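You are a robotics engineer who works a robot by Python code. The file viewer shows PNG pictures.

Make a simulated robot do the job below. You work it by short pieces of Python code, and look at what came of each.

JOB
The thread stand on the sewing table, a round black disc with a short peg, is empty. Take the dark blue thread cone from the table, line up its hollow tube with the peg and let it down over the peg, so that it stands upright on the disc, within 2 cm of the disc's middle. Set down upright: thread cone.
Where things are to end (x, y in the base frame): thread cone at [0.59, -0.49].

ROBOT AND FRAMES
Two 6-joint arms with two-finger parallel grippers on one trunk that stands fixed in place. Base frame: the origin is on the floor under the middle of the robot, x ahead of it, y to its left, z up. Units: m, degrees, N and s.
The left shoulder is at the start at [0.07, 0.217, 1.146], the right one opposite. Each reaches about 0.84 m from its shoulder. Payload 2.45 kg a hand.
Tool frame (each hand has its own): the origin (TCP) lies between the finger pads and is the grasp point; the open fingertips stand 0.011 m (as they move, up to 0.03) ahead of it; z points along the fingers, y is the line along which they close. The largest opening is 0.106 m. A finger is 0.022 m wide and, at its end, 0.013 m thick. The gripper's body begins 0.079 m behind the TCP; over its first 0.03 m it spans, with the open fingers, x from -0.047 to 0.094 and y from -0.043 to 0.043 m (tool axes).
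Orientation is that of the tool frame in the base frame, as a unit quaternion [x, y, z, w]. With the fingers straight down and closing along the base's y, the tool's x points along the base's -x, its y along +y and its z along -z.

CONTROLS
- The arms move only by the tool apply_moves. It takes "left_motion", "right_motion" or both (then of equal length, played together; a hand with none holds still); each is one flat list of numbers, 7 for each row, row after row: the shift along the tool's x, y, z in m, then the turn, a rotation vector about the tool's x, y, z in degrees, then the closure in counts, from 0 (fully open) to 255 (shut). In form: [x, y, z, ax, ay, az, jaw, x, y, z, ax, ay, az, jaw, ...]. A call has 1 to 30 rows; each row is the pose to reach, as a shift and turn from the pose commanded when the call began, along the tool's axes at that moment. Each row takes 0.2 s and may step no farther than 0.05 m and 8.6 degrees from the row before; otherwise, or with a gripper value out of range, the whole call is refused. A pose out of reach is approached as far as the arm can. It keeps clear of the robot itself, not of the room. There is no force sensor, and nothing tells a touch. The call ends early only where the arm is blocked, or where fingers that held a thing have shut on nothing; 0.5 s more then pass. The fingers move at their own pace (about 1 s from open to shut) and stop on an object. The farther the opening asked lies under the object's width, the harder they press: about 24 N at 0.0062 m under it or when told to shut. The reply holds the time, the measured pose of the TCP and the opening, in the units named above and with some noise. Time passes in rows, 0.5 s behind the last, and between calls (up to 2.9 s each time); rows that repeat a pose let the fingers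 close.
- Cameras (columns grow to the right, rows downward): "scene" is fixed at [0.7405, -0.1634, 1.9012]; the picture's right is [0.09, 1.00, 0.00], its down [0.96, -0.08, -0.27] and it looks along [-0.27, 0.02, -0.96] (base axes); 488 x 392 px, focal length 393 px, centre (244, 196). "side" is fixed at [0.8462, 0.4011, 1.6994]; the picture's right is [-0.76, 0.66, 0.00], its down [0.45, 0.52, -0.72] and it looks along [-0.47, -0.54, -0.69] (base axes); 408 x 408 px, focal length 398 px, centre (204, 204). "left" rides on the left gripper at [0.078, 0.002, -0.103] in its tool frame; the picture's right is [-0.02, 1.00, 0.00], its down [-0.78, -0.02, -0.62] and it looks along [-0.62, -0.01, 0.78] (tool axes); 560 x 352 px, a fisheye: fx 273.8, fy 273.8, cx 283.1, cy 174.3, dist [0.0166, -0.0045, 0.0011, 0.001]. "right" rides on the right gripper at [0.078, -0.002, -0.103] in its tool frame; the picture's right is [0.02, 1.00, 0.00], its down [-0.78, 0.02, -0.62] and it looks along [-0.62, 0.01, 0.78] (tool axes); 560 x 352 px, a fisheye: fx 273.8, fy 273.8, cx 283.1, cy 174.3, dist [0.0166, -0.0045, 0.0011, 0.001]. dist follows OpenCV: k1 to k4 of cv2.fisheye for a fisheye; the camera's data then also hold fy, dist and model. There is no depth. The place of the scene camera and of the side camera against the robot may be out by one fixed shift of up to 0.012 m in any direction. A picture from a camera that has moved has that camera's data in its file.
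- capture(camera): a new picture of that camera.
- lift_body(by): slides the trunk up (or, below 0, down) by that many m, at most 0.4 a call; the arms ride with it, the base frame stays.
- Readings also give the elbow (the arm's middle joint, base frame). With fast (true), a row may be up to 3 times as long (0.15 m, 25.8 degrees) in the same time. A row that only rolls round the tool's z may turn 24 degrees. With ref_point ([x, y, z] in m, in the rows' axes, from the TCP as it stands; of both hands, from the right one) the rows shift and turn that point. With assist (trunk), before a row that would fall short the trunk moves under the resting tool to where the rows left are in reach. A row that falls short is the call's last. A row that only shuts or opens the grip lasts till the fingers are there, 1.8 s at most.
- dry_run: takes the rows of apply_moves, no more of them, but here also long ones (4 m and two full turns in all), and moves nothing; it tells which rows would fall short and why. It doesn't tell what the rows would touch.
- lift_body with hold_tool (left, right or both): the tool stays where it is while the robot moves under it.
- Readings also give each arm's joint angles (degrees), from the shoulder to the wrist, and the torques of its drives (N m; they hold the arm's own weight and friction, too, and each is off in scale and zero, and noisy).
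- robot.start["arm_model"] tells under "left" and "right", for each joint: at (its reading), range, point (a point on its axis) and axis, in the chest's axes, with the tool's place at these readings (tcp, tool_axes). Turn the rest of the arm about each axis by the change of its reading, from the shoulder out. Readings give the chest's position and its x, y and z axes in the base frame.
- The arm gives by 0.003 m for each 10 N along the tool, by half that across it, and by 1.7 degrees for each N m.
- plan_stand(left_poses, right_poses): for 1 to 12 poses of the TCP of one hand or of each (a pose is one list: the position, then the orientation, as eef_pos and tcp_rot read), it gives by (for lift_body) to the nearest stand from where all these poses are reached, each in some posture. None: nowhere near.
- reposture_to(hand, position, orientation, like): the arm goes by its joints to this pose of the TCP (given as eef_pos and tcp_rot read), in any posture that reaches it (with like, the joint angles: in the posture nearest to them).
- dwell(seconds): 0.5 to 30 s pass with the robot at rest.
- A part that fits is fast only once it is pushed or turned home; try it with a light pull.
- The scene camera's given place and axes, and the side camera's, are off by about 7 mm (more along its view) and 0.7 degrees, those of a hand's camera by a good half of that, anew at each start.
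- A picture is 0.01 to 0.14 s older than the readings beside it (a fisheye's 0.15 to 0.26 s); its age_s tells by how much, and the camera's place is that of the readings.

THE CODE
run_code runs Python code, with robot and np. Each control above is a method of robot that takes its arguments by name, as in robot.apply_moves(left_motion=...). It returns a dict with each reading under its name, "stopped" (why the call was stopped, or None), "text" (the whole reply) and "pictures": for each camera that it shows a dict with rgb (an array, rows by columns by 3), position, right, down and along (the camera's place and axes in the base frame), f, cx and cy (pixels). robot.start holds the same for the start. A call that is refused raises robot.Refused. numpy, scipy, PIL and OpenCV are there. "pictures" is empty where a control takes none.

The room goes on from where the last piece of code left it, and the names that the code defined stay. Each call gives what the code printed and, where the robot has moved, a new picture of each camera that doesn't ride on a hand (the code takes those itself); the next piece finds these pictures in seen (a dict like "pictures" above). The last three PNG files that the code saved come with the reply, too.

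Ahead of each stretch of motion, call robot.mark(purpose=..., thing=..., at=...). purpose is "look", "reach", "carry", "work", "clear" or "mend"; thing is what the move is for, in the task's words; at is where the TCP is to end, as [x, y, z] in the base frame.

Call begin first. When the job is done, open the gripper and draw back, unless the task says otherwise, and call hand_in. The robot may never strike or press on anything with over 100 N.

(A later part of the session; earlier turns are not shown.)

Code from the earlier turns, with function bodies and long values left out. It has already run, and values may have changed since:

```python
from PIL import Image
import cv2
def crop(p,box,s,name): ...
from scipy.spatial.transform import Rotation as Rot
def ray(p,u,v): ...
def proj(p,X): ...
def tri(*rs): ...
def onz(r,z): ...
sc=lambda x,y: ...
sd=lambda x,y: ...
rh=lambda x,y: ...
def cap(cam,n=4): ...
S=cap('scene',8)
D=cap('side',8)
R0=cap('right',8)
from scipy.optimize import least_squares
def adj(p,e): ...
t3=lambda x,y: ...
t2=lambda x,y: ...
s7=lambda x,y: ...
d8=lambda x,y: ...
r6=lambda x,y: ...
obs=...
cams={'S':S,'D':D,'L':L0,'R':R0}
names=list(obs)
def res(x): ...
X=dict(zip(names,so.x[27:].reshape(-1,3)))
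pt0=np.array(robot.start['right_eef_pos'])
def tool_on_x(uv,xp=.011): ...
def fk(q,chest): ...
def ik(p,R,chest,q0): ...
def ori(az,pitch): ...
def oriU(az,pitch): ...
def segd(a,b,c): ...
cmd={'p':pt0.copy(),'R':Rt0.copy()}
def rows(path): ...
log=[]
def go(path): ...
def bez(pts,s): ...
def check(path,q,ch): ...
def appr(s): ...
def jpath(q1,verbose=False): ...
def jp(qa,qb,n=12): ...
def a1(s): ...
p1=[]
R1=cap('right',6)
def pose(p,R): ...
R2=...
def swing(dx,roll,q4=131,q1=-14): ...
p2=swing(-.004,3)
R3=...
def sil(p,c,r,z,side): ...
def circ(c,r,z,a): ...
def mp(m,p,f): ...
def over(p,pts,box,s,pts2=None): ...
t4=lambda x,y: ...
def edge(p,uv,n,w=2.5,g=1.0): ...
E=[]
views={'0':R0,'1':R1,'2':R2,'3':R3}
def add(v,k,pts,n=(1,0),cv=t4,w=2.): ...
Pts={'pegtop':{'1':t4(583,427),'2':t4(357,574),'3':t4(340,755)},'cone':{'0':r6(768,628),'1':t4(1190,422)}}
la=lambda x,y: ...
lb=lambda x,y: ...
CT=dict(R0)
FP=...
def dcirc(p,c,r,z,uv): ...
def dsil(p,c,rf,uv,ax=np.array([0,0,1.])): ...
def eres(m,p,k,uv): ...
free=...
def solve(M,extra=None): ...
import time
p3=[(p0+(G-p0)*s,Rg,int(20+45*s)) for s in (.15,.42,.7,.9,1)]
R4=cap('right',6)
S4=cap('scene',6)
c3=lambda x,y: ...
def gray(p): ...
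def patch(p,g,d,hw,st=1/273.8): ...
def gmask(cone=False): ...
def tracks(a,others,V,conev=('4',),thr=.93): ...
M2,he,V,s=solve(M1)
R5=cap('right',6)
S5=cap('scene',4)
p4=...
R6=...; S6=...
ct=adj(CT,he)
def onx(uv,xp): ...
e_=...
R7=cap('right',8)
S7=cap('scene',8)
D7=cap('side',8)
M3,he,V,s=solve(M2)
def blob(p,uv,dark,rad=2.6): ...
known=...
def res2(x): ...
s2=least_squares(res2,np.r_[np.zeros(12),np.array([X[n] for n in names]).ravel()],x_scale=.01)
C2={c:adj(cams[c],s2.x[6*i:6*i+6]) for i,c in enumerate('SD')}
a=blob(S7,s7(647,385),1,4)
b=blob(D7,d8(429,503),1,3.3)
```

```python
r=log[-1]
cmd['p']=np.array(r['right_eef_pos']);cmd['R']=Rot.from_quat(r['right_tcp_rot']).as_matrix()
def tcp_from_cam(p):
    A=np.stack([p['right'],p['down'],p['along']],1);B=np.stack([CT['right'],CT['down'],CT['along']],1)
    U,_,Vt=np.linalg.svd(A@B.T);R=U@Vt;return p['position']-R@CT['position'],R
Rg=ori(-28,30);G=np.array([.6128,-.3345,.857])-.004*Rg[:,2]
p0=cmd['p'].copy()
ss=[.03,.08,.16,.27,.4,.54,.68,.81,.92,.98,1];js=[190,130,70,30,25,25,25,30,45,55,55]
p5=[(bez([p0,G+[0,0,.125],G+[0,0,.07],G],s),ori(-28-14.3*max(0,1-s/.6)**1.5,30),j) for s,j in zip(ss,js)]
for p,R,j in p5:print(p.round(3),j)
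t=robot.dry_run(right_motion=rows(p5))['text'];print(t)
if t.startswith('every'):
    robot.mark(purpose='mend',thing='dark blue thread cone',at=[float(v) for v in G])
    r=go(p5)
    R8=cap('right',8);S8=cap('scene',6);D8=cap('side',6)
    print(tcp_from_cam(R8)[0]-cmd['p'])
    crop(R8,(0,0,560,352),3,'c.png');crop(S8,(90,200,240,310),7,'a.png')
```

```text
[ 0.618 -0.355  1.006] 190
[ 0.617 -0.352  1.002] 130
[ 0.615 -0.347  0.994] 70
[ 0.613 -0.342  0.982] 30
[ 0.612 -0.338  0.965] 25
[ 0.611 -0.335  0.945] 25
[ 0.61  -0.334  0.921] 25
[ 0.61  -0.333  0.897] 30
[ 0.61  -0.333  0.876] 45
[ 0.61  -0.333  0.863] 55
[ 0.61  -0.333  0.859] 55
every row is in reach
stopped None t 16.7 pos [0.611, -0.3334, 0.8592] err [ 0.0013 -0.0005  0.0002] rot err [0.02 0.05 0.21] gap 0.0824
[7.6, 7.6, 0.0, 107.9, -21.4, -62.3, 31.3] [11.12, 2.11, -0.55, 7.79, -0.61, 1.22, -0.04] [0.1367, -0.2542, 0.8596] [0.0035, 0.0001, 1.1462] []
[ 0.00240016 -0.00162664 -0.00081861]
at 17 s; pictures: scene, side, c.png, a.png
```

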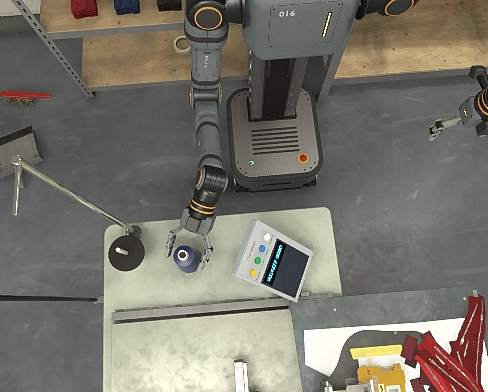

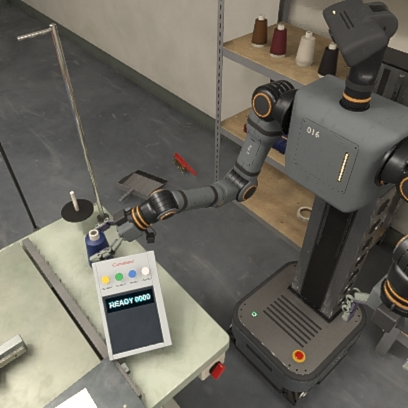

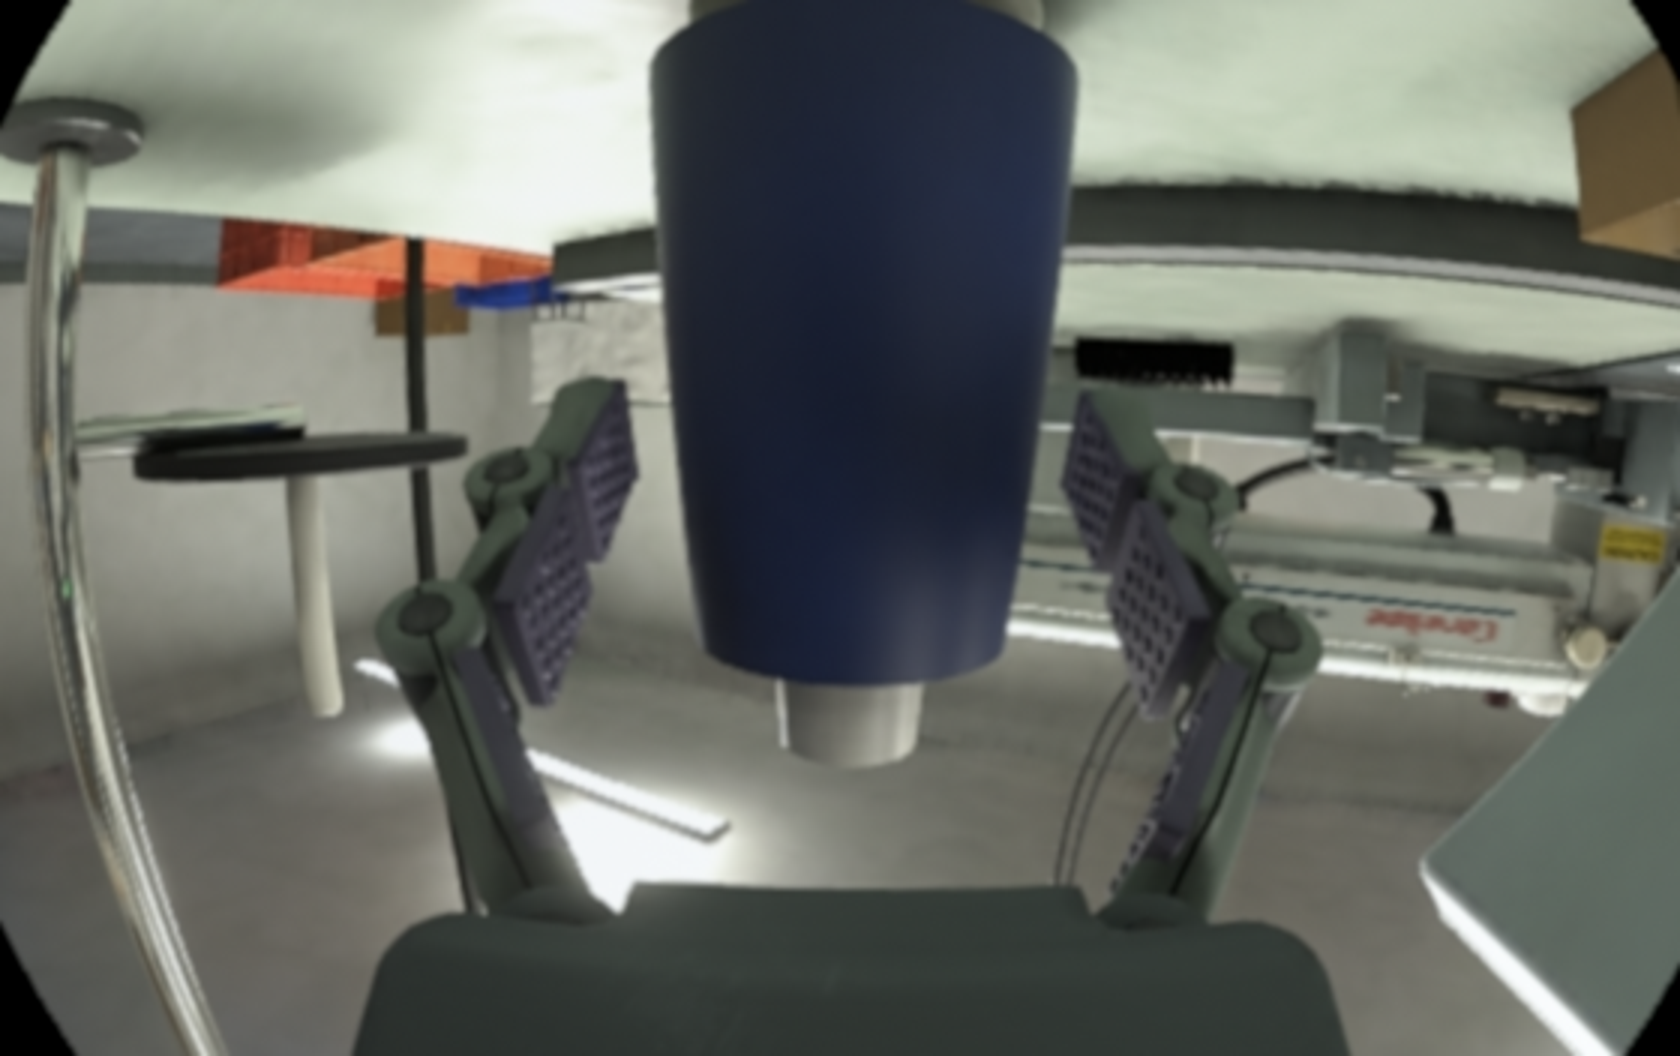

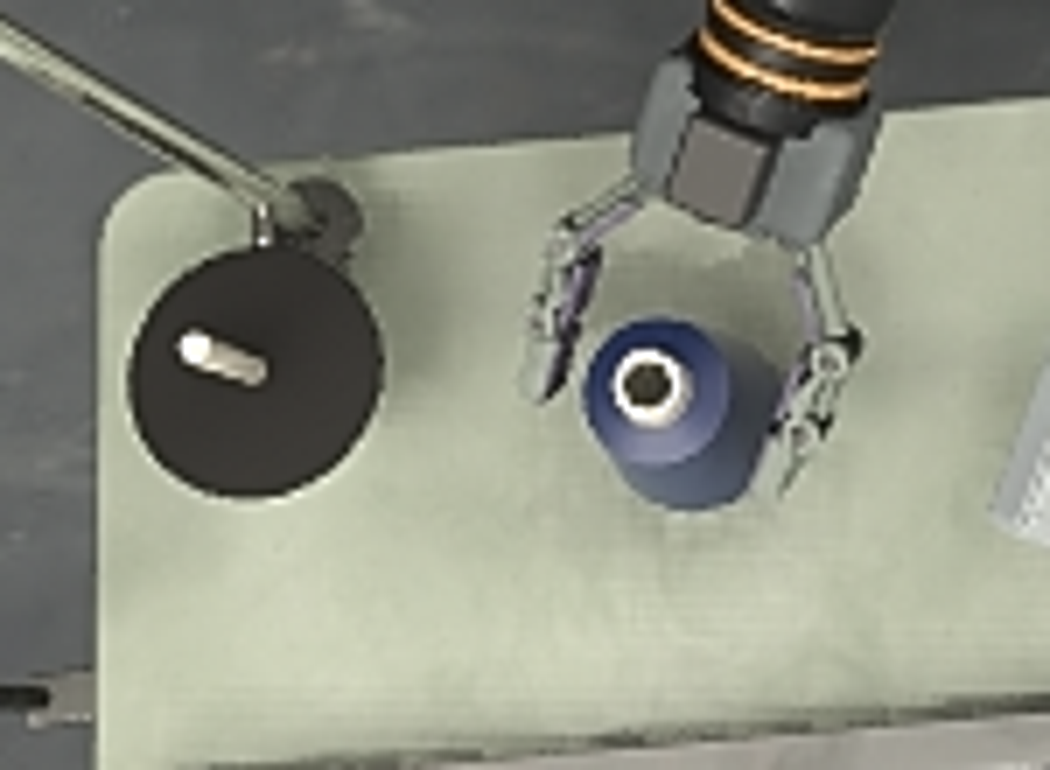

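```python
robot.mark(purpose='mend',thing='dark blue thread cone',at=[float(v) for v in G+[0,0,.015]])
r=go([(G,Rg,255)])
R9=cap('right',8);S9=cap('scene',4);print(tcp_from_cam(R9)[0]-cmd['p'])
r=go([(G+[0,0,z],Rg,255) for z in(.004,.011,.015)])
R10=cap('right',6);print(tcp_from_cam(R10)[0]-cmd['p'])
r=robot.dwell(seconds=1.5);print(r['right_finger_gap'],r['right_joint torques'],np.array(r['right_eef_pos'])-cmd['p'],r['right_tcp_rot'])
R11=cap('right',8);print(tcp_from_cam(R11)[0]-cmd['p'])
for p in(R8,R9,R10,R11):print(edge(p,np.array([283,255.]),(0,1),8),edge(p,np.array([290,228.]),(0,1),8),p['along'],p['position'])
a=np.concatenate([np.array(p['rgb'])[:300,150:420] for p in(R9,R10,R11)],1)
Image.fromarray(np.uint8(255*(a/255)**.8)).resize((1620,600),Image.BICUBIC).save('a.png')
```

```text
stopped None t 17.9 pos [0.6107, -0.3337, 0.8588] err [ 0.001  -0.0008 -0.0002] rot err [-0.06 -0.09  0.05] gap 0.0616
[7.5, 7.7, 0.0, 107.9, -21.2, -62.4, 31.2] [11.72, 3.35, -0.5, 8.13, -0.74, 1.07, -0.06] [0.1367, -0.2542, 0.8596] [0.0036, 0.0002, 1.1462] []
[ 0.00207619 -0.00182953 -0.0012181 ]
stopped None t 19.1 pos [0.6096, -0.3337, 0.8733] err [-0.0001 -0.0008 -0.0007] rot err [-0.07  0.07  0.16] gap 0.0616
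[8.6, 7.6, 0.0, 109.5, -20.7, -65.0, 30.0] [12.93, 2.29, -0.45, 8.73, -0.78, 1.55, -0.01] [0.1446, -0.2528, 0.8584] [0.0038, 0.0, 1.1462] []
[ 0.0010808  -0.00185351  0.00001221]
0.0616 [12.62, 2.78, -0.4, 8.6, -0.73, 1.43, -0.04] [ 0.00025862 -0.0005263  -0.0002    ] [0.208, 0.841, -0.121, 0.485]
[ 0.00096557  0.00017614 -0.00083349]
[283.  255.6] [290.  228.3] [ 0.8808 -0.4501  0.1473] [ 0.4973 -0.2757  0.8429]
[283.  258.1] [290.  232.3] [ 0.8814 -0.4493  0.1458] [ 0.4969 -0.276   0.8427]
[283.  258.1] [290.  232.3] [ 0.8799 -0.4525  0.1445] [ 0.4961 -0.2756  0.8591]
[283. 258.] [290.  232.3] [ 0.8805 -0.4508  0.1464] [ 0.4959 -0.2738  0.858 ]
at 21 s; pictures: scene, side, a.png
```

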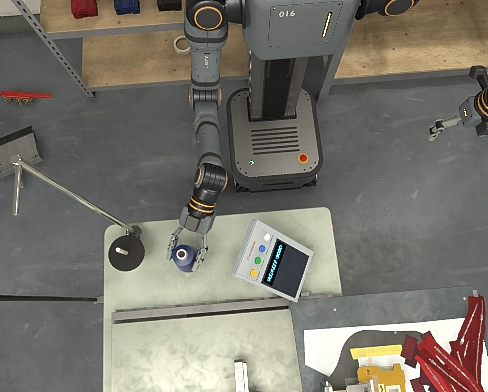

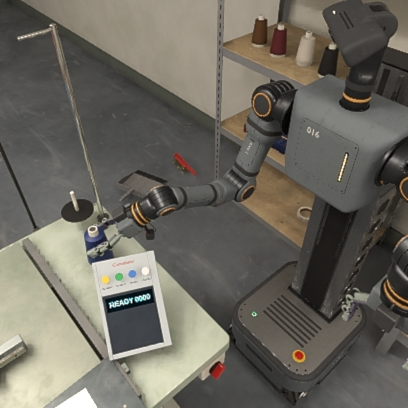

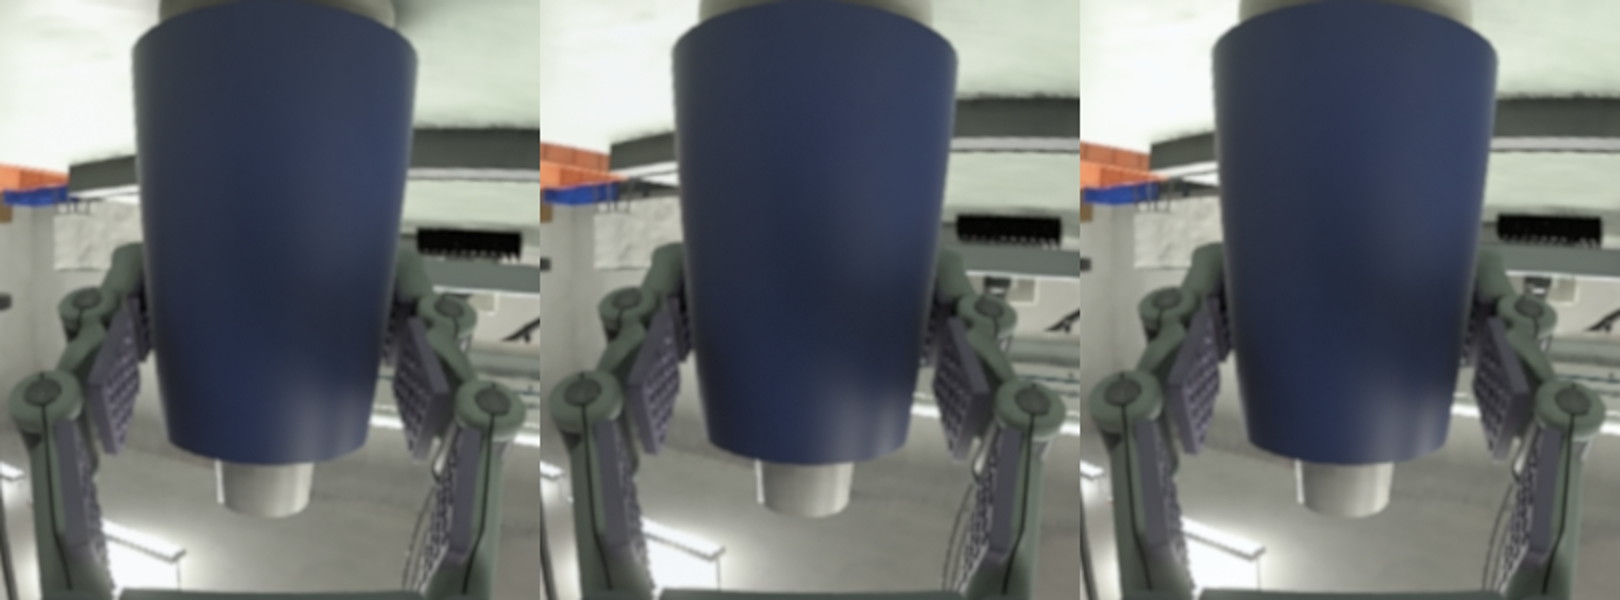

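```python
p0=cmd['p'].copy();mid=np.array([.627,-.385,.988])
ss=[.03,.1,.2,.31,.42,.53,.64,.74,.83,.91,.97,1]
p6=[(bez([p0,p0+[0,0,.055],[.624,-.355,.968],mid],s),ori(-28-37*s**1.6,30),255) for s in ss]
t=robot.dry_run(right_motion=rows(p6))['text'];print(t)
if t.startswith('every'):
    robot.mark(purpose='carry',thing='dark blue thread cone',at=[.591,-.485,.944])
    r=go(p6)
    Ra=cap('right',1)
    r2=robot.dwell(seconds=.5);print(r2['right_finger_gap'],np.array(r2['right_eef_pos'])-cmd['p'],r2['right_joint torques'])
    R12=cap('right',10);S12=cap('scene',8);D12=cap('side',8)
    for q in(Ra,R12):
        a,b=tcp_from_cam(q);print(a-cmd['p'],Rot.from_matrix(b@cmd['R'].T).as_rotvec(degrees=True))
    print(edge(R12,np.array([283,255.]),(0,1),8),edge(R12,np.array([290,228.]),(0,1),8))
    crop(R12,(0,0,560,352),3,'c.png');crop(R11,(0,0,560,352),3,'b.png');crop(R9,(0,0,560,352),3,'a.png')
```

```text
every row is in reach
stopped None t 23.6 pos [0.6281, -0.3835, 0.9864] err [ 0.0011  0.0015 -0.0016] rot err [ 0.04 -0.21  0.13] gap 0.0616
[36.6, -0.4, 0.0, 90.9, -52.1, -90.5, 46.3] [18.38, 2.1, -0.52, 7.2, -1.12, 1.09, -0.06] [0.2696, -0.2138, 0.9265] [0.0043, 0.0002, 1.1462] []
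0.0616 [ 0.0022  0.0002 -0.001 ] [17.7, 1.78, -0.49, 7.6, -1.17, 1.17, -0.04]
[ 0.00165645  0.00042164 -0.00091311] [-0.04478473 -0.21774877  0.03265902]
[ 0.00146637 -0.00084636 -0.00077212] [-0.02402308 -0.09816833  0.07101872]
[283.  258.2] [290.  231.7]
at 24 s; pictures: scene, side, c.png, b.png, a.png
```

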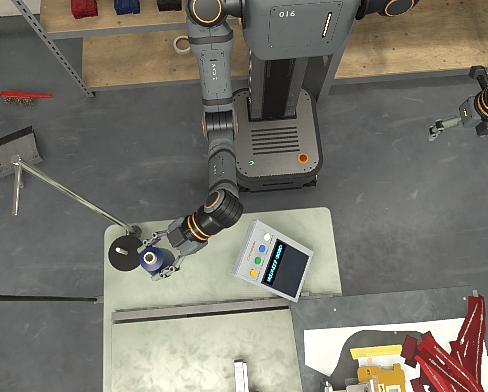

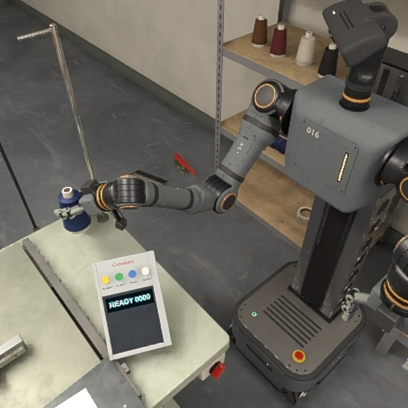

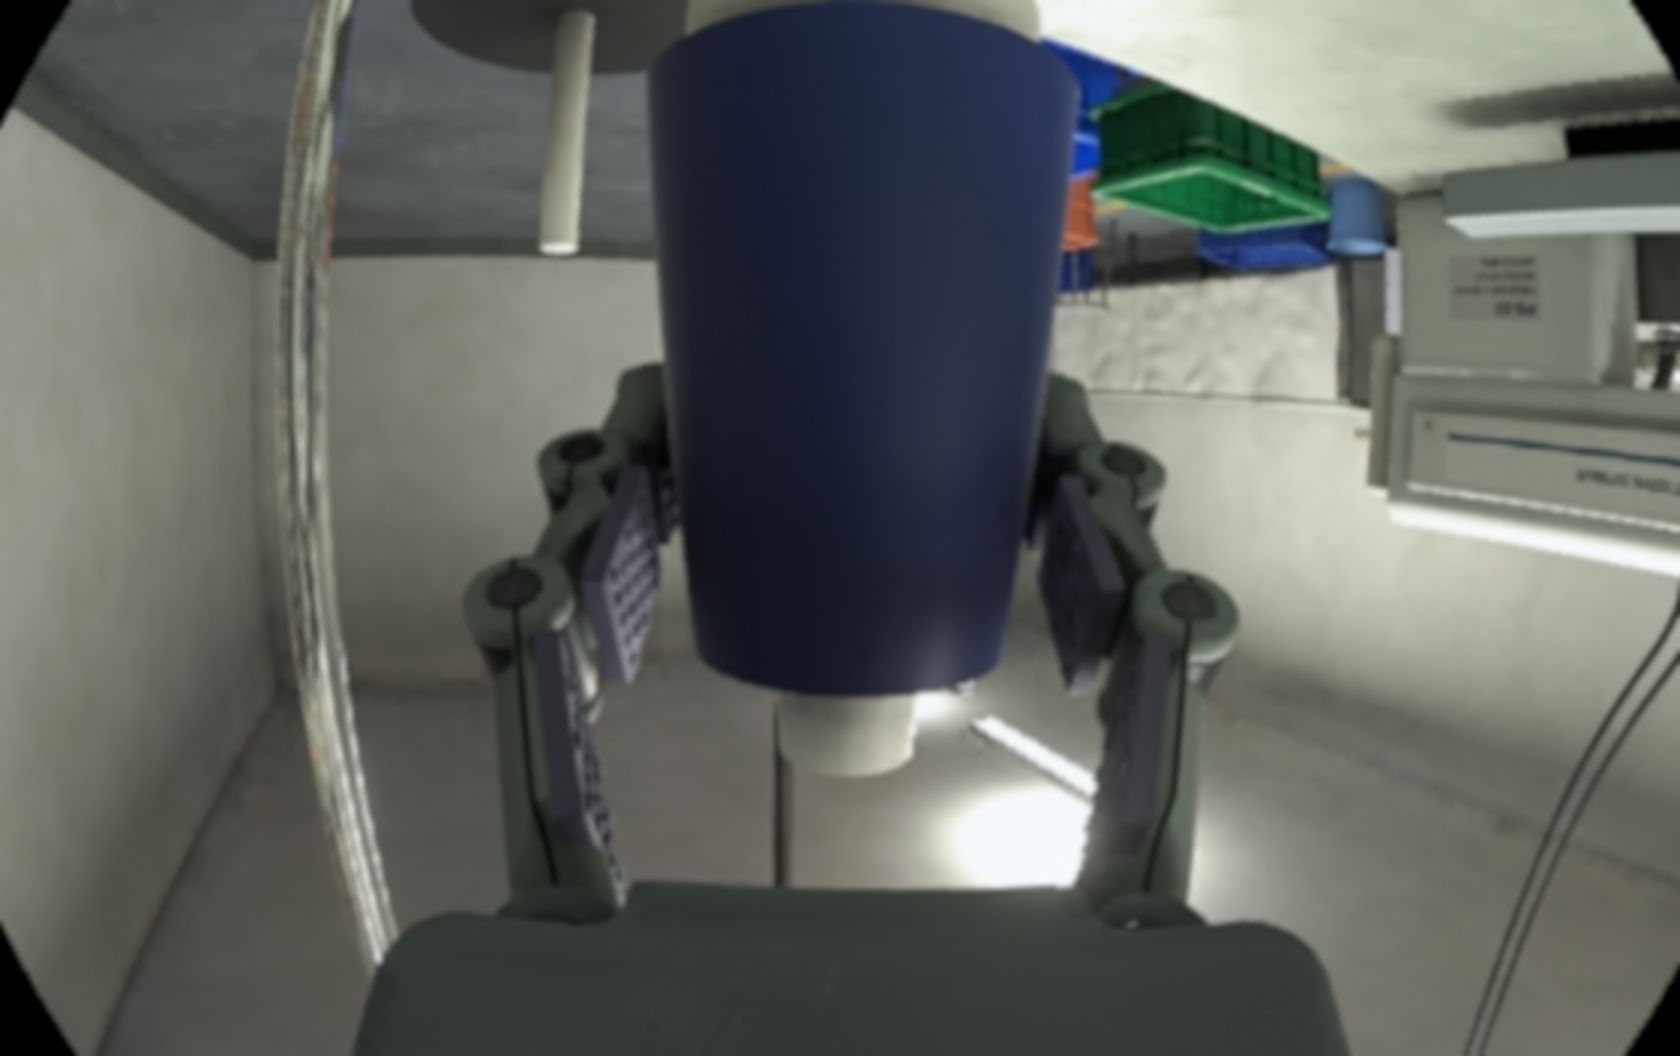

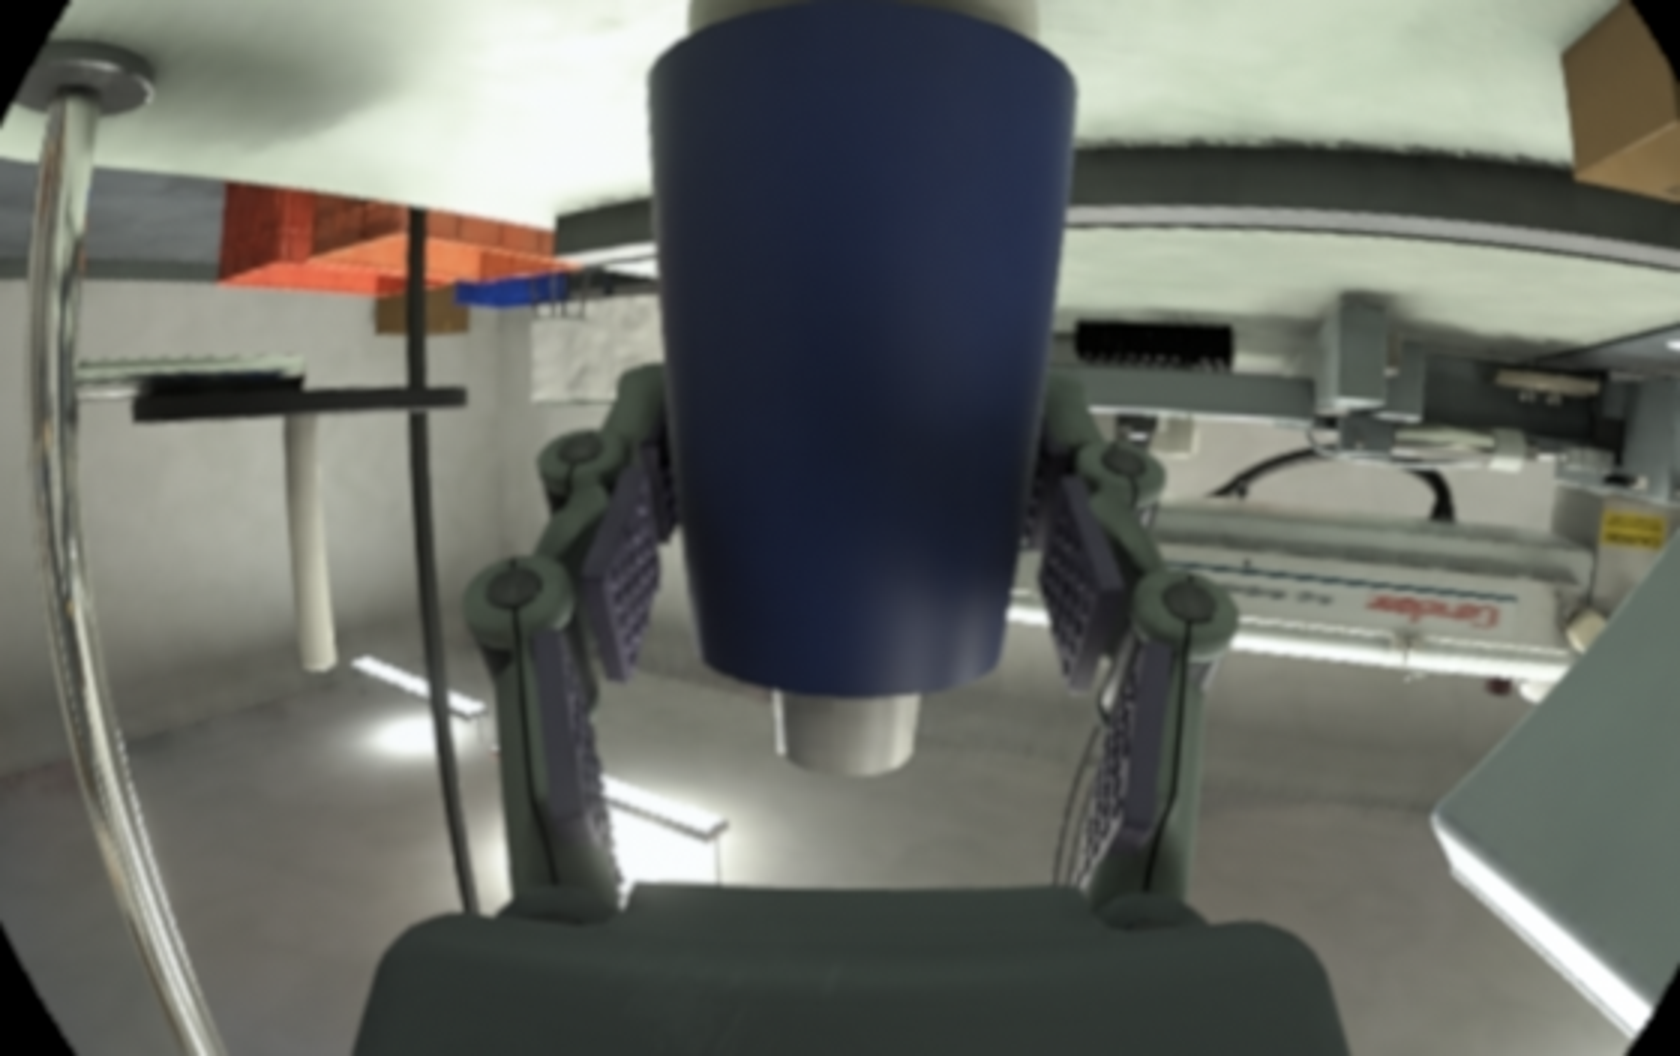

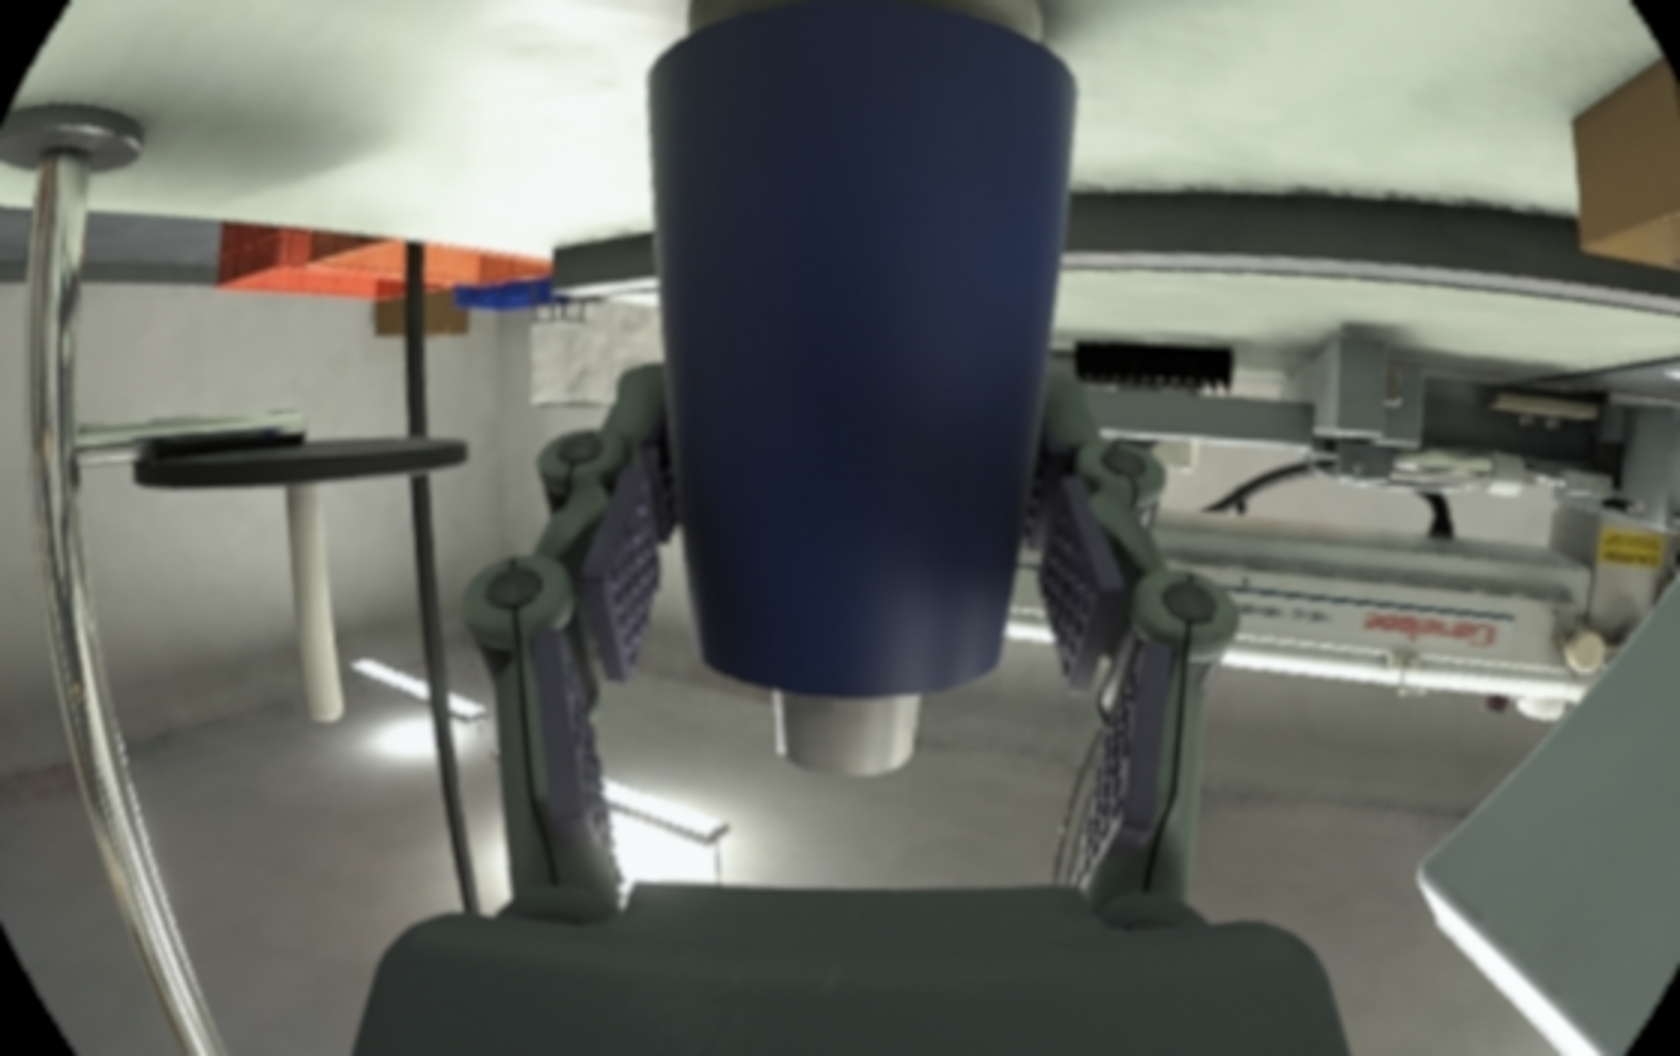

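```python
def avgpose(p,others,eefs):
    q=dict(p);ps=[p]+others
    for k in('right','down','along'):q[k]=np.mean([x[k] for x in ps],0)
    R=tcp_from_cam(q)[1]
    q['position']=np.mean([x['position'] for x in ps]+[np.array(e)+R@CT['position'] for e in eefs],0);return q
CT['position']=np.array([.078,-.0018,-.1033])
print([ (i,l['t']) for i,l in enumerate(log)])
ee=lambda i:log[i]['right_eef_pos']
views.update({'0':avgpose(R0,[],[pt0]),'1':avgpose(R1,[],[ee(0)]),'2':avgpose(R2,[],[ee(1)]),'3':avgpose(R3,[],[ee(2)]),'4':avgpose(R4,[],[ee(3)]),'5':avgpose(R5,[],[ee(4)]),'6':avgpose(R7,[],[ee(5)]),
'9':avgpose(R9,[R8],[ee(6),ee(7)]),'b':avgpose(R11,[R10],[ee(8)]),'c':avgpose(R12,[Ra],[ee(9),r2['right_eef_pos']])})
add('5','cone',[(436,60),(438,100),(444,200),(713,66),(709,100),(699,190)],cv=lambda x,y:np.array(t2(x,y)))
add('5','sh',[(566,437,0,1)],cv=lambda x,y:np.array(t2(x,y)));add('5','top',[(562,495,0,1)],cv=lambda x,y:np.array(t2(x,y)))
add('5','peg',[(35,340),(39,380),(44,420),(57,340),(63,380),(69,420)],n=(1,-.12),cv=lambda x,y:np.array(t2(x,y)),w=1.5)
Pts['pegtop']['5']=np.array(t2(71,501));free['card']['5']=t2(138,225);free['clothL']['5']=t2(182,273);free['rail']['5']=t2(213,183)
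add('9','peg',[(289,510),(292,560),(296,610),(301,660),(323,510),(327,560),(331,610),(336,660)],n=(1,-.08),cv=c3,w=1.5)
add('b','peg',[(286,450),(288,510),(292,560),(296,610),(319,450),(322,510),(326,560),(330,610)],n=(1,-.08),cv=c3,w=1.5)
add('c','peg',[(555,40),(550,100),(546,150),(542,210),(593,40),(588,100),(585,150),(580,210)],n=(1,.08),cv=c3,w=1.5)
add('c','rod',[(297,70),(285,160),(278,240),(343,70),(335,150),(330,245),(277,400),(327,400),(282,520),(331,520)],cv=c3,w=1.5)
add('c','disc',[(620,73,0,1),(520,69,0,1),(460,52,-.5,1),(420,22,-1,.6)],cv=c3)
for v in '9b':add(v,'rod',[(30,240),(28,350),(84,240),(77,330),(82,540),(37,540)],cv=c3,w=1.5)
add('9','disc',[(300,484,0,1)],cv=c3)
add('9','dside',[(134,468),(468,452)],cv=c3);add('b','dside',[(134,408),(466,397)],cv=c3);add('3','dside',[(133,438),(523,430)])
Pts['pegtop'].update({'9':c3(327,718),'b':c3(319,668),'c':c3(559,247)})
free['card'].update({'9':c3(468,335),'b':c3(468,333)});free['clothL'].update({'9':c3(532,405),'b':c3(532,402)})
free['light'].update({'9':c3(482,713),'b':c3(482,710)});free['crate']['c']=c3(1090,195)
free['clothR']={'4':c3(557,408),'6':c3(1013,381),'c':c3(1339,402),'3':la(668,97)}
# held cone
for v in '9bc':
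    add(v,'hc',[(650,110),(652,160),(1076,110),(659,320),(1054,320),(692,620),(1012,570)]+([(655,210),(686,570),(1005,630)] if v=='c' else [(1059,270 if v=='b' else 290)]),cv=c3,w=1.5)
    add(v,'hsh',[(850,696,0,1),(750,686,-.25,1),(945,689,.25,1)],cv=c3,w=1.5);add(v,'htop',[(847,776,0,1)],cv=c3,w=1.5)
    add(v,'hlow',[(720,24,.4,1),(1010,26,-.4,1),(760,11,.25,1),(970,12,-.25,1)],cv=c3,w=1.5)
add('3','low',[(1030,25,.4,1),(1280,27,-.4,1),(1080,9,.2,1),(1230,10,-.2,1)],w=1.5)
def step(path):
    (a,Ra_,_),(b,Rb,_)=path[-2],path[-1]
    A=np.stack([CT['right'],CT['down'],CT['along']],1)
    return np.r_[(Rb@A).T@((a+Ra_@CT['position'])-(b+Rb@CT['position'])),A.T@Rot.from_matrix(Rb.T@Ra_).as_rotvec()]
lag={'1':step(p1),'3':step(p2),'4':step(p3),'6':step(p4[:8])}
loose={'2':3,'6':2,'1':1.5,'3':2}
H0=ori(0,30)   # held-cone frame: level frame at the TCP
HC=lambda ct:{**ct,**{k:H0@ct[k] for k in('position','right','down','along')}}
def hframe(m):return np.array([m['hx'],m['hy'],m['hz']]),Rot.from_rotvec([m['ha'],m['hb'],0]).as_matrix()
def hcam(m,ct):
    o,R=hframe(m);c=HC(ct);q={**c,**{k:R.T@c[k] for k in('right','down','along')}}
    q['position']=R.T@(c['position']-o)+[m['cx'],m['cy'],m['zt']-.13];return q
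M4=dict(M2);M4.update(hx=.003,hy=0.,hz=-.083,ha=0.,hb=0.,cb=0.,zl=.792,fs=0.,**{'l'+v:.3 for v in lag})
def solve2(M,fsig=1e-4,zsig=.0015,quiet=False):
    keys=list(M);vs=list(views);fn=list(free)
    F0=np.array([tri(*[ray(views[v],*uv) for v,uv in free[n].items()])[0] for n in fn])
    def un(x):
        m=dict(zip(keys,x));y=x[len(keys):];he=y[:6];ev=y[6:6+6*len(vs)].reshape(-1,6);F=dict(zip(fn,y[6+6*len(vs):].reshape(-1,3)))
        V={v:adj(views[v],he+ev[i]+(m['l'+v]*lag[v] if v in lag else 0)) for i,v in enumerate(vs)};ct=adj(CT,he)
        for q in list(V.values())+[ct]:q['f']=q['fy']=273.8*(1+m['fs'])
        return m,he,ev,F,V,ct
    sg=np.array([np.array([.0007]*3+[.0018]*3)*loose.get(v,1) for v in vs])
    def er(m,p,k,uv):
        if k=='dside':return dsil(p,np.array([m['px'],m['py'],0]),lambda z:m['dr'],uv)
        if k=='low':return dcirc(p,(m['cx'],m['cy']),m['r80']+(m['r88']-m['r80'])*(m['zl']-.8)/.08,m['zl'],uv)
        return eres(m,p,k,uv)+(m['cb']*100 if k=='cone' else 0)
    hk={'hc':'cone','hsh':'sh','htop':'top','hlow':'low'}
    def f(x):
        m,he,ev,F,V,ct=un(x);hc=hcam(m,ct)
        o=[[(er(m,hc,hk[k],uv) if k in hk else er(m,V[v],k,uv))/.4 for v,k,uv in E],he/[.003,.003,.004,.005,.005,.005],(ev/sg).ravel()]
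        for n,Xp in(('pegtop',[m['px'],m['py'],m['pz']]),('cone',[m['cx'],m['cy'],m['zt']])):
            for v,uv in Pts[n].items():o.append((proj(V[v],Xp)[0]-uv)/.5)
        for n in fn:
            for v,uv in free[n].items():o.append((proj(V[v],F[n])[0]-uv)/.6)
        for g,l,r_ in FP:
            a=np.array(g(m));o.append((proj(ct,[a*[1,-1,1],a])-[l,r_]).ravel()/.6)
        o.append([m['cb']/.003,m['fs']/fsig,(m['z1']-.013)/zsig]+[(m['l'+v]-.3)/.25 for v in lag])
        return np.concatenate(o)
    s=least_squares(f,np.r_[[M[k] for k in keys],np.zeros(6+6*len(vs)),F0.ravel()],x_scale='jac',loss='soft_l1',max_nfev=18)
    m,he,ev,F,V,ct=un(s.x);sd_=np.sqrt(np.diag(np.linalg.pinv(s.jac.T@s.jac)))
    print('cost',s.cost,len(s.fun));print(', '.join(f"{k}={m[k]:.4f}({sd_[i]*1e3:.1f})" for i,k in enumerate(keys)))
    print('he',he.round(4),sd_[len(keys):len(keys)+6].round(4));print(vs);print(ev.round(4))
    print([(v,k,uv.round(0).tolist(),round(float(e),1)) for (v,k,uv),e in zip(E,s.fun) if abs(e)>2.5])
    return m,he,V,ct,dict(zip(vs,ev))
t0=time.time();M5,he,V,ct,EV=solve2(M4);print(time.time()-t0)
```

```text
[(0, 3.1), (1, 5.7), (2, 8.9), (3, 10.3), (4, 11.9), (5, 13.9), (6, 16.7), (7, 17.9), (8, 19.1), (9, 23.6)]
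miss 9 peg (323, 510)
miss b peg (319, 450)
miss c peg (546, 150)
miss c rod (335, 150)
miss 9 rod (77, 330)
miss 9 hc (692, 620)
miss 9 hc (1012, 570)
miss b hc (692, 620)
miss b hc (1012, 570)
miss c hc (1076, 110)
miss c hc (1012, 570)
miss c hlow (970, 12, -0.25, 1)
cost 994.9722830052274 526
cx=0.6276(1.6), cy=-0.3090(0.6), r80=0.0353(0.4), r88=0.0267(0.4), rt=0.0118(0.4), zt=0.9060(2.0), zs=0.8861(1.0), px=0.5924(0.9), py=-0.4882(1.2), pr=0.0050(0.1), pz=0.9304(1.0), dr=0.0472(0.4), dz=0.8609(1.1), rx=0.5244(1.1), ry=-0.4885(1.1), rr=0.0067(0.1), xw=0.0106(0.4), z1=0.0128(1.2), z2=-0.0114(1.3), z3=-0.0160(1.5), z4=-0.0403(1.4), h2=0.0485(0.6), h3=0.0491(0.5), k1y=0.0593(0.8), k1z=-0.0138(1.8), k2y=0.0615(5.8), k2z=-0.0413(11.7), bx=0.0132(18.2), by=0.0196(4.6), hx=0.0038(2.9), hy=0.0002(1.0), hz=-0.0831(2.2), ha=-0.0019(13.2), hb=0.0093(33.7), cb=0.0012(2.9), zl=0.7922(1.4), fs=-0.0000(0.1), l1=0.1221(81.5), l3=0.2754(93.0), l4=0.3855(141.1), l6=0.1542(86.4)
he [-0.0001  0.0001 -0.0003 -0.0002 -0.0004 -0.0004] [0.0004 0.0009 0.0011 0.0026 0.0027 0.0017]
['0', '1', '2', '3', '4', '6', '5', '9', 'b', 'c']
[[ 0.0002  0.0002 -0.0001 -0.0004  0.0004 -0.0001]
 [ 0.0009  0.0007  0.0011 -0.0025  0.001  -0.0002]
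 [-0.0002  0.     -0.0004 -0.0001 -0.0007 -0.0003]
 [-0.0001 -0.     -0.0005  0.0003 -0.0007 -0.0004]
 [-0.      0.0003 -0.0004 -0.0003 -0.0003 -0.0002]
 [-0.0014  0.     -0.0005  0.0001 -0.0042 -0.0009]
 [-0.0001  0.0008 -0.0008 -0.0004 -0.0004 -0.    ]
 [-0.0006  0.0003 -0.0006 -0.0001 -0.0008 -0.0002]
 [-0.0003  0.0002 -0.0004 -0.     -0.0005 -0.0002]
 [-0.0001 -0.     -0.0001  0.0002 -0.0002 -0.0002]]
[('1', 'cone', [320.0, 47.0], -3.2), ('1', 'cone', [319.0, 64.0], -3.2), ('1', 'cone', [318.0, 77.0], -3.2), ('0', 'cone', [372.0, 165.0], -2.8), ('0', 'cone', [374.0, 175.0], -3.6), ('1', 'top', [287.0, 106.0], 4.7), ('1', 'top', [307.0, 106.0], -2.7), ('1', 'top', [297.0, 99.0], 6.9), ('2', 'top', [284.0, 116.0], -3.4), ('1', 'sh', [297.0, 79.0], 5.9), ('1', 'sh', [287.0, 81.0], 6.7), ('1', 'sh', [307.0, 81.0], 4.3), ('2', 'peg', [88.0, 94.0], -4.1), ('2', 'peg', [87.0, 107.0], -4.4), ('2', 'peg', [85.0, 122.0], -3.5), ('2', 'peg', [99.0, 87.0], 4.1), ('2', 'peg', [97.0, 104.0], 4.2), ('2', 'peg', [96.0, 122.0], 5.1), ('2', 'peg', [95.0, 137.0], 5.1), ('3', 'peg', [77.0, 122.0], -4.6), ('3', 'peg', [77.0, 140.0], -4.0), ('3', 'peg', [77.0, 157.0], -4.0), ('3', 'peg', [78.0, 174.0], -3.4), ('3', 'peg', [88.0, 160.0], 4.0), ('1', 'disc', [179.0, 83.0], -7.3), ('1', 'disc', [170.0, 85.0], -6.5), ('1', 'disc', [190.0, 76.0], -6.1), ('1', 'disc', [139.0, 75.0], -6.2), ('2', 'disc', [79.0, 83.0], -3.6), ('2', 'disc', [130.0, 63.0], 2.9), ('2', 'disc', [142.0, 74.0], 3.2), ('2', 'disc', [53.0, 63.0], -3.5), ('0', 'disc', [261.0, 165.0], 3.2), ('0', 'disc', [306.0, 165.0], -3.0), ('0', 'disc', [267.0, 177.0], -3.5), ('0', 'disc', [300.0, 177.0], -7.6), ('0', 'disc', [276.0, 182.0], -6.0), ('0', 'disc', [293.0, 181.0], -7.8), ('0', 'rod', [280.0, 211.0], 3.2), ('0', 'rod', [290.0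, 216.0], -2.8), ('1', 'rod', [117.0, 57.0], 3.3), ('1', 'rod', [104.0, 84.0], 5.9), ('2', 'rod', [45.0, 15.0], -3.8), ('2', 'rod', [40.0, 37.0], -7.4), ('2', 'rod', [26.0, 94.0], -4.0), ('2', 'rod', [57.0, 25.0], 4.7), ('2', 'rod', [42.0, 97.0], 4.3), ('3', 'rod', [13.0, 52.0], -2.9), ('3', 'rod', [10.0, 82.0], -3.2), ('3', 'rod', [30.0, 52.0], 3.9), ('3', 'rod', [27.0, 80.0], 3.6), ('4', 'cone', [220.0, 30.0], -5.7), ('4', 'cone', [221.0, 50.0], -5.5), ('4', 'cone', [224.0, 100.0], -4.8), ('4', 'cone', [232.0, 186.0], -2.8), ('4', 'sh', [283.0, 216.0], 6.5), ('4', 'sh', [253.0, 212.0], 7.6), ('4', 'sh', [323.0, 213.0], 5.6), ('4', 'top', [283.0, 245.0], 8.2), ('4', 'peg', [19.0, 170.0], -5.8), ('4', 'peg', [20.0, 186.0], -5.2), ('4', 'peg', [22.0, 206.0], -4.9), ('4', 'peg', [33.0, 186.0], 5.7), ('4', 'peg', [35.0, 206.0], 5.2), ('4', 'peg', [39.0, 226.0], 5.7), ('4', 'disc', [43.0, 156.0], 4.1), ('6', 'rod', [44.0, 150.0], -3.6), ('5', 'cone', [356.0, 32.0], -7.6), ('5', 'cone', [354.0, 50.0], -8.0), ('5', 'cone', [349.0, 94.0], -8.7), ('5', 'sh', [282.0, 219.0], 8.6), ('5', 'top', [280.0, 247.0], 9.3), ('5', 'peg', [17.0, 170.0], -5.7), ('5', 'peg', [19.0, 190.0], -5.2), ('5', 'peg', [21.0, 210.0], -4.8), ('5', 'peg', [31.0, 189.0], 5.6), ('5', 'peg', [34.0, 210.0], 4.6), ('9', 'peg', [95.0, 170.0], -3.5), ('9', 'peg', [96.0, 186.0], -3.4), ('9', 'peg', [101.0, 219.0], -4.1), ('9', 'peg', [108.0, 186.0], 3.3), ('9', 'peg', [110.0, 203.0], 3.0), ('9', 'peg', [112.0, 219.0], 2.6), ('b', 'peg', [107.0, 169.0], 2.5), ('c', 'disc', [206.0, 24.0], 2.8), ('9', 'rod', [9.0, 80.0], -3.1), ('9', 'rod', [10.0, 116.0], -7.5), ('9', 'rod', [27.0, 80.0], 2.6), ('9', 'rod', [13.0, 180.0], -7.8), ('b', 'rod', [10.0, 116.0], -5.1), ('b', 'rod', [27.0, 180.0], -3.1), ('b', 'rod', [13.0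, 180.0], -4.5), ('9', 'disc', [100.0, 161.0], 10.6), ('9', 'dside', [44.0, 156.0], -5.7), ('b', 'dside', [44.0, 136.0], -4.0), ('3', 'dside', [33.0, 109.0], -5.6), ('9', 'hc', [216.0, 36.0], -6.0), ('9', 'hc', [216.0, 53.0], -5.6), ('9', 'hc', [358.0, 36.0], -4.3), ('9', 'hc', [220.0, 106.0], -4.7), ('9', 'hc', [351.0, 106.0], -4.5), ('9', 'hc', [352.0, 96.0], -4.9), ('9', 'hsh', [283.0, 232.0], 15.7), ('9', 'hsh', [250.0, 227.0], 15.2), ('9', 'hsh', [315.0, 229.0], 14.5), ('9', 'htop', [282.0, 258.0], 15.8), ('b', 'hc', [216.0, 36.0], -6.0), ('b', 'hc', [217.0, 53.0], -5.9), ('b', 'hc', [358.0, 36.0], -4.1), ('b', 'hc', [220.0, 106.0], -4.7), ('b', 'hc', [350.0, 106.0], -5.0), ('b', 'hc', [352.0, 90.0], -4.9), ('b', 'hsh', [283.0, 232.0], 15.7), ('b', 'hsh', [250.0, 227.0], 15.2), ('b', 'hsh', [315.0, 229.0], 14.5), ('b', 'htop', [282.0, 258.0], 16.6), ('c', 'hc', [216.0, 36.0], -6.0), ('c', 'hc', [216.0, 53.0], -5.6), ('c', 'hc', [220.0, 106.0], -4.7), ('c', 'hc', [351.0, 106.0], -4.5), ('c', 'hc', [217.0, 70.0], -5.4), ('c', 'hc', [334.0, 210.0], -8.0), ('c', 'hsh', [283.0, 232.0], 16.9), ('c', 'hsh', [250.0, 227.0], 15.4), ('c', 'hsh', [315.0, 230.0], 14.0), ('c', 'htop', [282.0, 258.0], 15.6)]
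30.797382354736328
at 24 s; pictures: none, as the robot has not moved
```

```python
import types
_ls=least_squares
def gn(f,x,**k):
    x=np.array(x,float)
    for it in range(8):
        r=f(x);J=np.stack([(f(x+1e-6*np.eye(len(x))[i])-r)/1e-6 for i in range(len(x))],1)
        w=np.ones_like(r);dx=np.zeros_like(x)
        for _ in range(8):
            dx=-np.linalg.solve((J.T*w)@J+np.eye(len(x))*1e-2,(J.T*w)@r);w=1/(1+((r+J@dx)/2)**2)
        x=x+dx
        if np.abs(dx[:15]).max()<2e-5:break
    r=f(x);return types.SimpleNamespace(x=x,fun=r,jac=J*np.sqrt(w)[:,None],cost=float(np.sum(2*np.log1p((r/2)**2))))
least_squares=gn
try:
    t0=time.time();M5,he,V,ct,EV=solve2(M5);print(time.time()-t0)
    M6,he6,V6,ct6,EV6=solve2(M5,fsig=.02,zsig=.004)
finally:least_squares=_ls
```

```text
cost 133.20131938935793 526
cx=0.6270(0.8), cy=-0.3093(0.5), r80=0.0356(0.2), r88=0.0271(0.2), rt=0.0119(0.2), zt=0.9060(0.7), zs=0.8863(0.6), px=0.5915(0.7), py=-0.4887(0.6), pr=0.0051(0.1), pz=0.9310(0.7), dr=0.0470(0.2), dz=0.8611(0.6), rx=0.5219(0.7), ry=-0.4888(0.6), rr=0.0067(0.1), xw=0.0103(0.1), z1=0.0119(1.0), z2=-0.0142(1.0), z3=-0.0207(1.0), z4=-0.0454(1.0), h2=0.0496(0.2), h3=0.0500(0.2), k1y=0.0600(0.4), k1z=-0.0185(1.0), k2y=0.0605(0.3), k2z=-0.0497(1.0), bx=0.0100(1.9), by=0.0207(0.6), hx=0.0031(1.0), hy=0.0003(0.1), hz=-0.0831(0.6), ha=0.0031(2.1), hb=0.0073(6.1), cb=0.0028(1.6), zl=0.7912(0.7), fs=-0.0000(0.1), l1=-0.0731(46.4), l3=0.1688(75.2), l4=0.2524(96.6), l6=0.0473(29.5)
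he [-0.0007  0.0025 -0.0052  0.0016  0.0048 -0.0036] [0.0002 0.0006 0.0008 0.0016 0.0016 0.0009]
['0', '1', '2', '3', '4', '6', '5', '9', 'b', 'c']
[[ 0.0003  0.0006  0.0001 -0.0063 -0.0002  0.0005]
 [-0.0001  0.0005 -0.0008 -0.0022  0.0005  0.001 ]
 [-0.0002 -0.0008  0.0002 -0.0015 -0.0034 -0.0003]
 [-0.0004 -0.0002  0.0012  0.0044 -0.0012 -0.0003]
 [-0.001  -0.0001 -0.      0.0012 -0.      0.0003]
 [ 0.0008 -0.001  -0.0004 -0.0025 -0.0008  0.002 ]
 [ 0.0004 -0.0003 -0.0005  0.0005 -0.0001  0.0004]
 [-0.0003  0.0008 -0.0003 -0.     -0.0007 -0.    ]
 [ 0.0002 -0.0001 -0.     -0.0001  0.001  -0.    ]
 [ 0.0002 -0.0002  0.0002  0.0007  0.0008  0.0013]]
[('3', 'tube', [270.0, 152.0], -2.5), ('2', 'tube', [299.0, 98.0], 3.0), ('1', 'rod', [104.0, 84.0], 3.0), ('2', 'rod', [40.0, 37.0], -4.0), ('5', 'peg', [27.0, 170.0], -4.7), ('9', 'rod', [10.0, 116.0], -4.6), ('9', 'rod', [27.0, 180.0], -3.3), ('9', 'rod', [13.0, 180.0], -5.4), ('b', 'rod', [10.0, 116.0], -3.9), ('b', 'rod', [27.0, 180.0], -3.3), ('b', 'rod', [13.0, 180.0], -3.8)]
9.582694053649902
cost 132.7401323487213 526
cx=0.6267(0.9), cy=-0.3091(0.5), r80=0.0357(0.2), r88=0.0272(0.2), rt=0.0119(0.2), zt=0.9064(0.7), zs=0.8867(0.7), px=0.5911(0.7), py=-0.4888(0.7), pr=0.0051(0.1), pz=0.9315(0.8), dr=0.0471(0.2), dz=0.8615(0.7), rx=0.5214(0.8), ry=-0.4887(0.6), rr=0.0067(0.1), xw=0.0103(0.1), z1=0.0110(1.2), z2=-0.0151(1.1), z3=-0.0215(1.1), z4=-0.0462(1.1), h2=0.0496(0.2), h3=0.0499(0.2), k1y=0.0599(0.4), k1z=-0.0193(1.2), k2y=0.0604(0.3), k2z=-0.0505(1.1), bx=0.0086(2.2), by=0.0211(0.7), hx=0.0027(1.0), hy=0.0003(0.2), hz=-0.0826(0.7), ha=0.0030(2.1), hb=0.0072(6.1), cb=0.0027(1.6), zl=0.7916(0.7), fs=-0.0013(2.4), l1=-0.0691(46.3), l3=0.1723(75.5), l4=0.2476(97.3), l6=0.0453(29.6)
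he [-0.0008  0.003  -0.0055  0.0012  0.0052 -0.0036] [0.0002 0.0007 0.0009 0.0016 0.0017 0.0009]
['0', '1', '2', '3', '4', '6', '5', '9', 'b', 'c']
[[ 0.0003  0.0006  0.0001 -0.005  -0.0005  0.0004]
 [-0.0001  0.0004 -0.0009 -0.0021  0.0007  0.001 ]
 [-0.0002 -0.0008  0.0001 -0.0014 -0.0031 -0.0003]
 [-0.0003 -0.0002  0.0012  0.0044 -0.0011 -0.0002]
 [-0.0009 -0.0001 -0.      0.0013  0.0002  0.0004]
 [ 0.0008 -0.0009 -0.0004 -0.0026 -0.0008  0.0019]
 [ 0.0005 -0.0003 -0.0005  0.0006  0.0001  0.0004]
 [-0.0003  0.0008 -0.0003  0.0001 -0.0007 -0.    ]
 [ 0.0002 -0.0002  0.      0.      0.001   0.    ]
 [ 0.0001 -0.0002  0.0003  0.0004  0.0004  0.0011]]
[('3', 'tube', [270.0, 152.0], -2.5), ('2', 'tube', [299.0, 98.0], 3.0), ('1', 'rod', [104.0, 84.0], 3.0), ('2', 'rod', [40.0, 37.0], -4.0), ('5', 'peg', [27.0, 170.0], -4.7), ('9', 'rod', [10.0, 116.0], -4.6), ('9', 'rod', [27.0, 180.0], -3.3), ('9', 'rod', [13.0, 180.0], -5.4), ('b', 'rod', [10.0, 116.0], -3.9), ('b', 'rod', [27.0, 180.0], -3.3), ('b', 'rod', [13.0, 180.0], -3.8)]
at 24 s; pictures: none, as the robot has not moved
```

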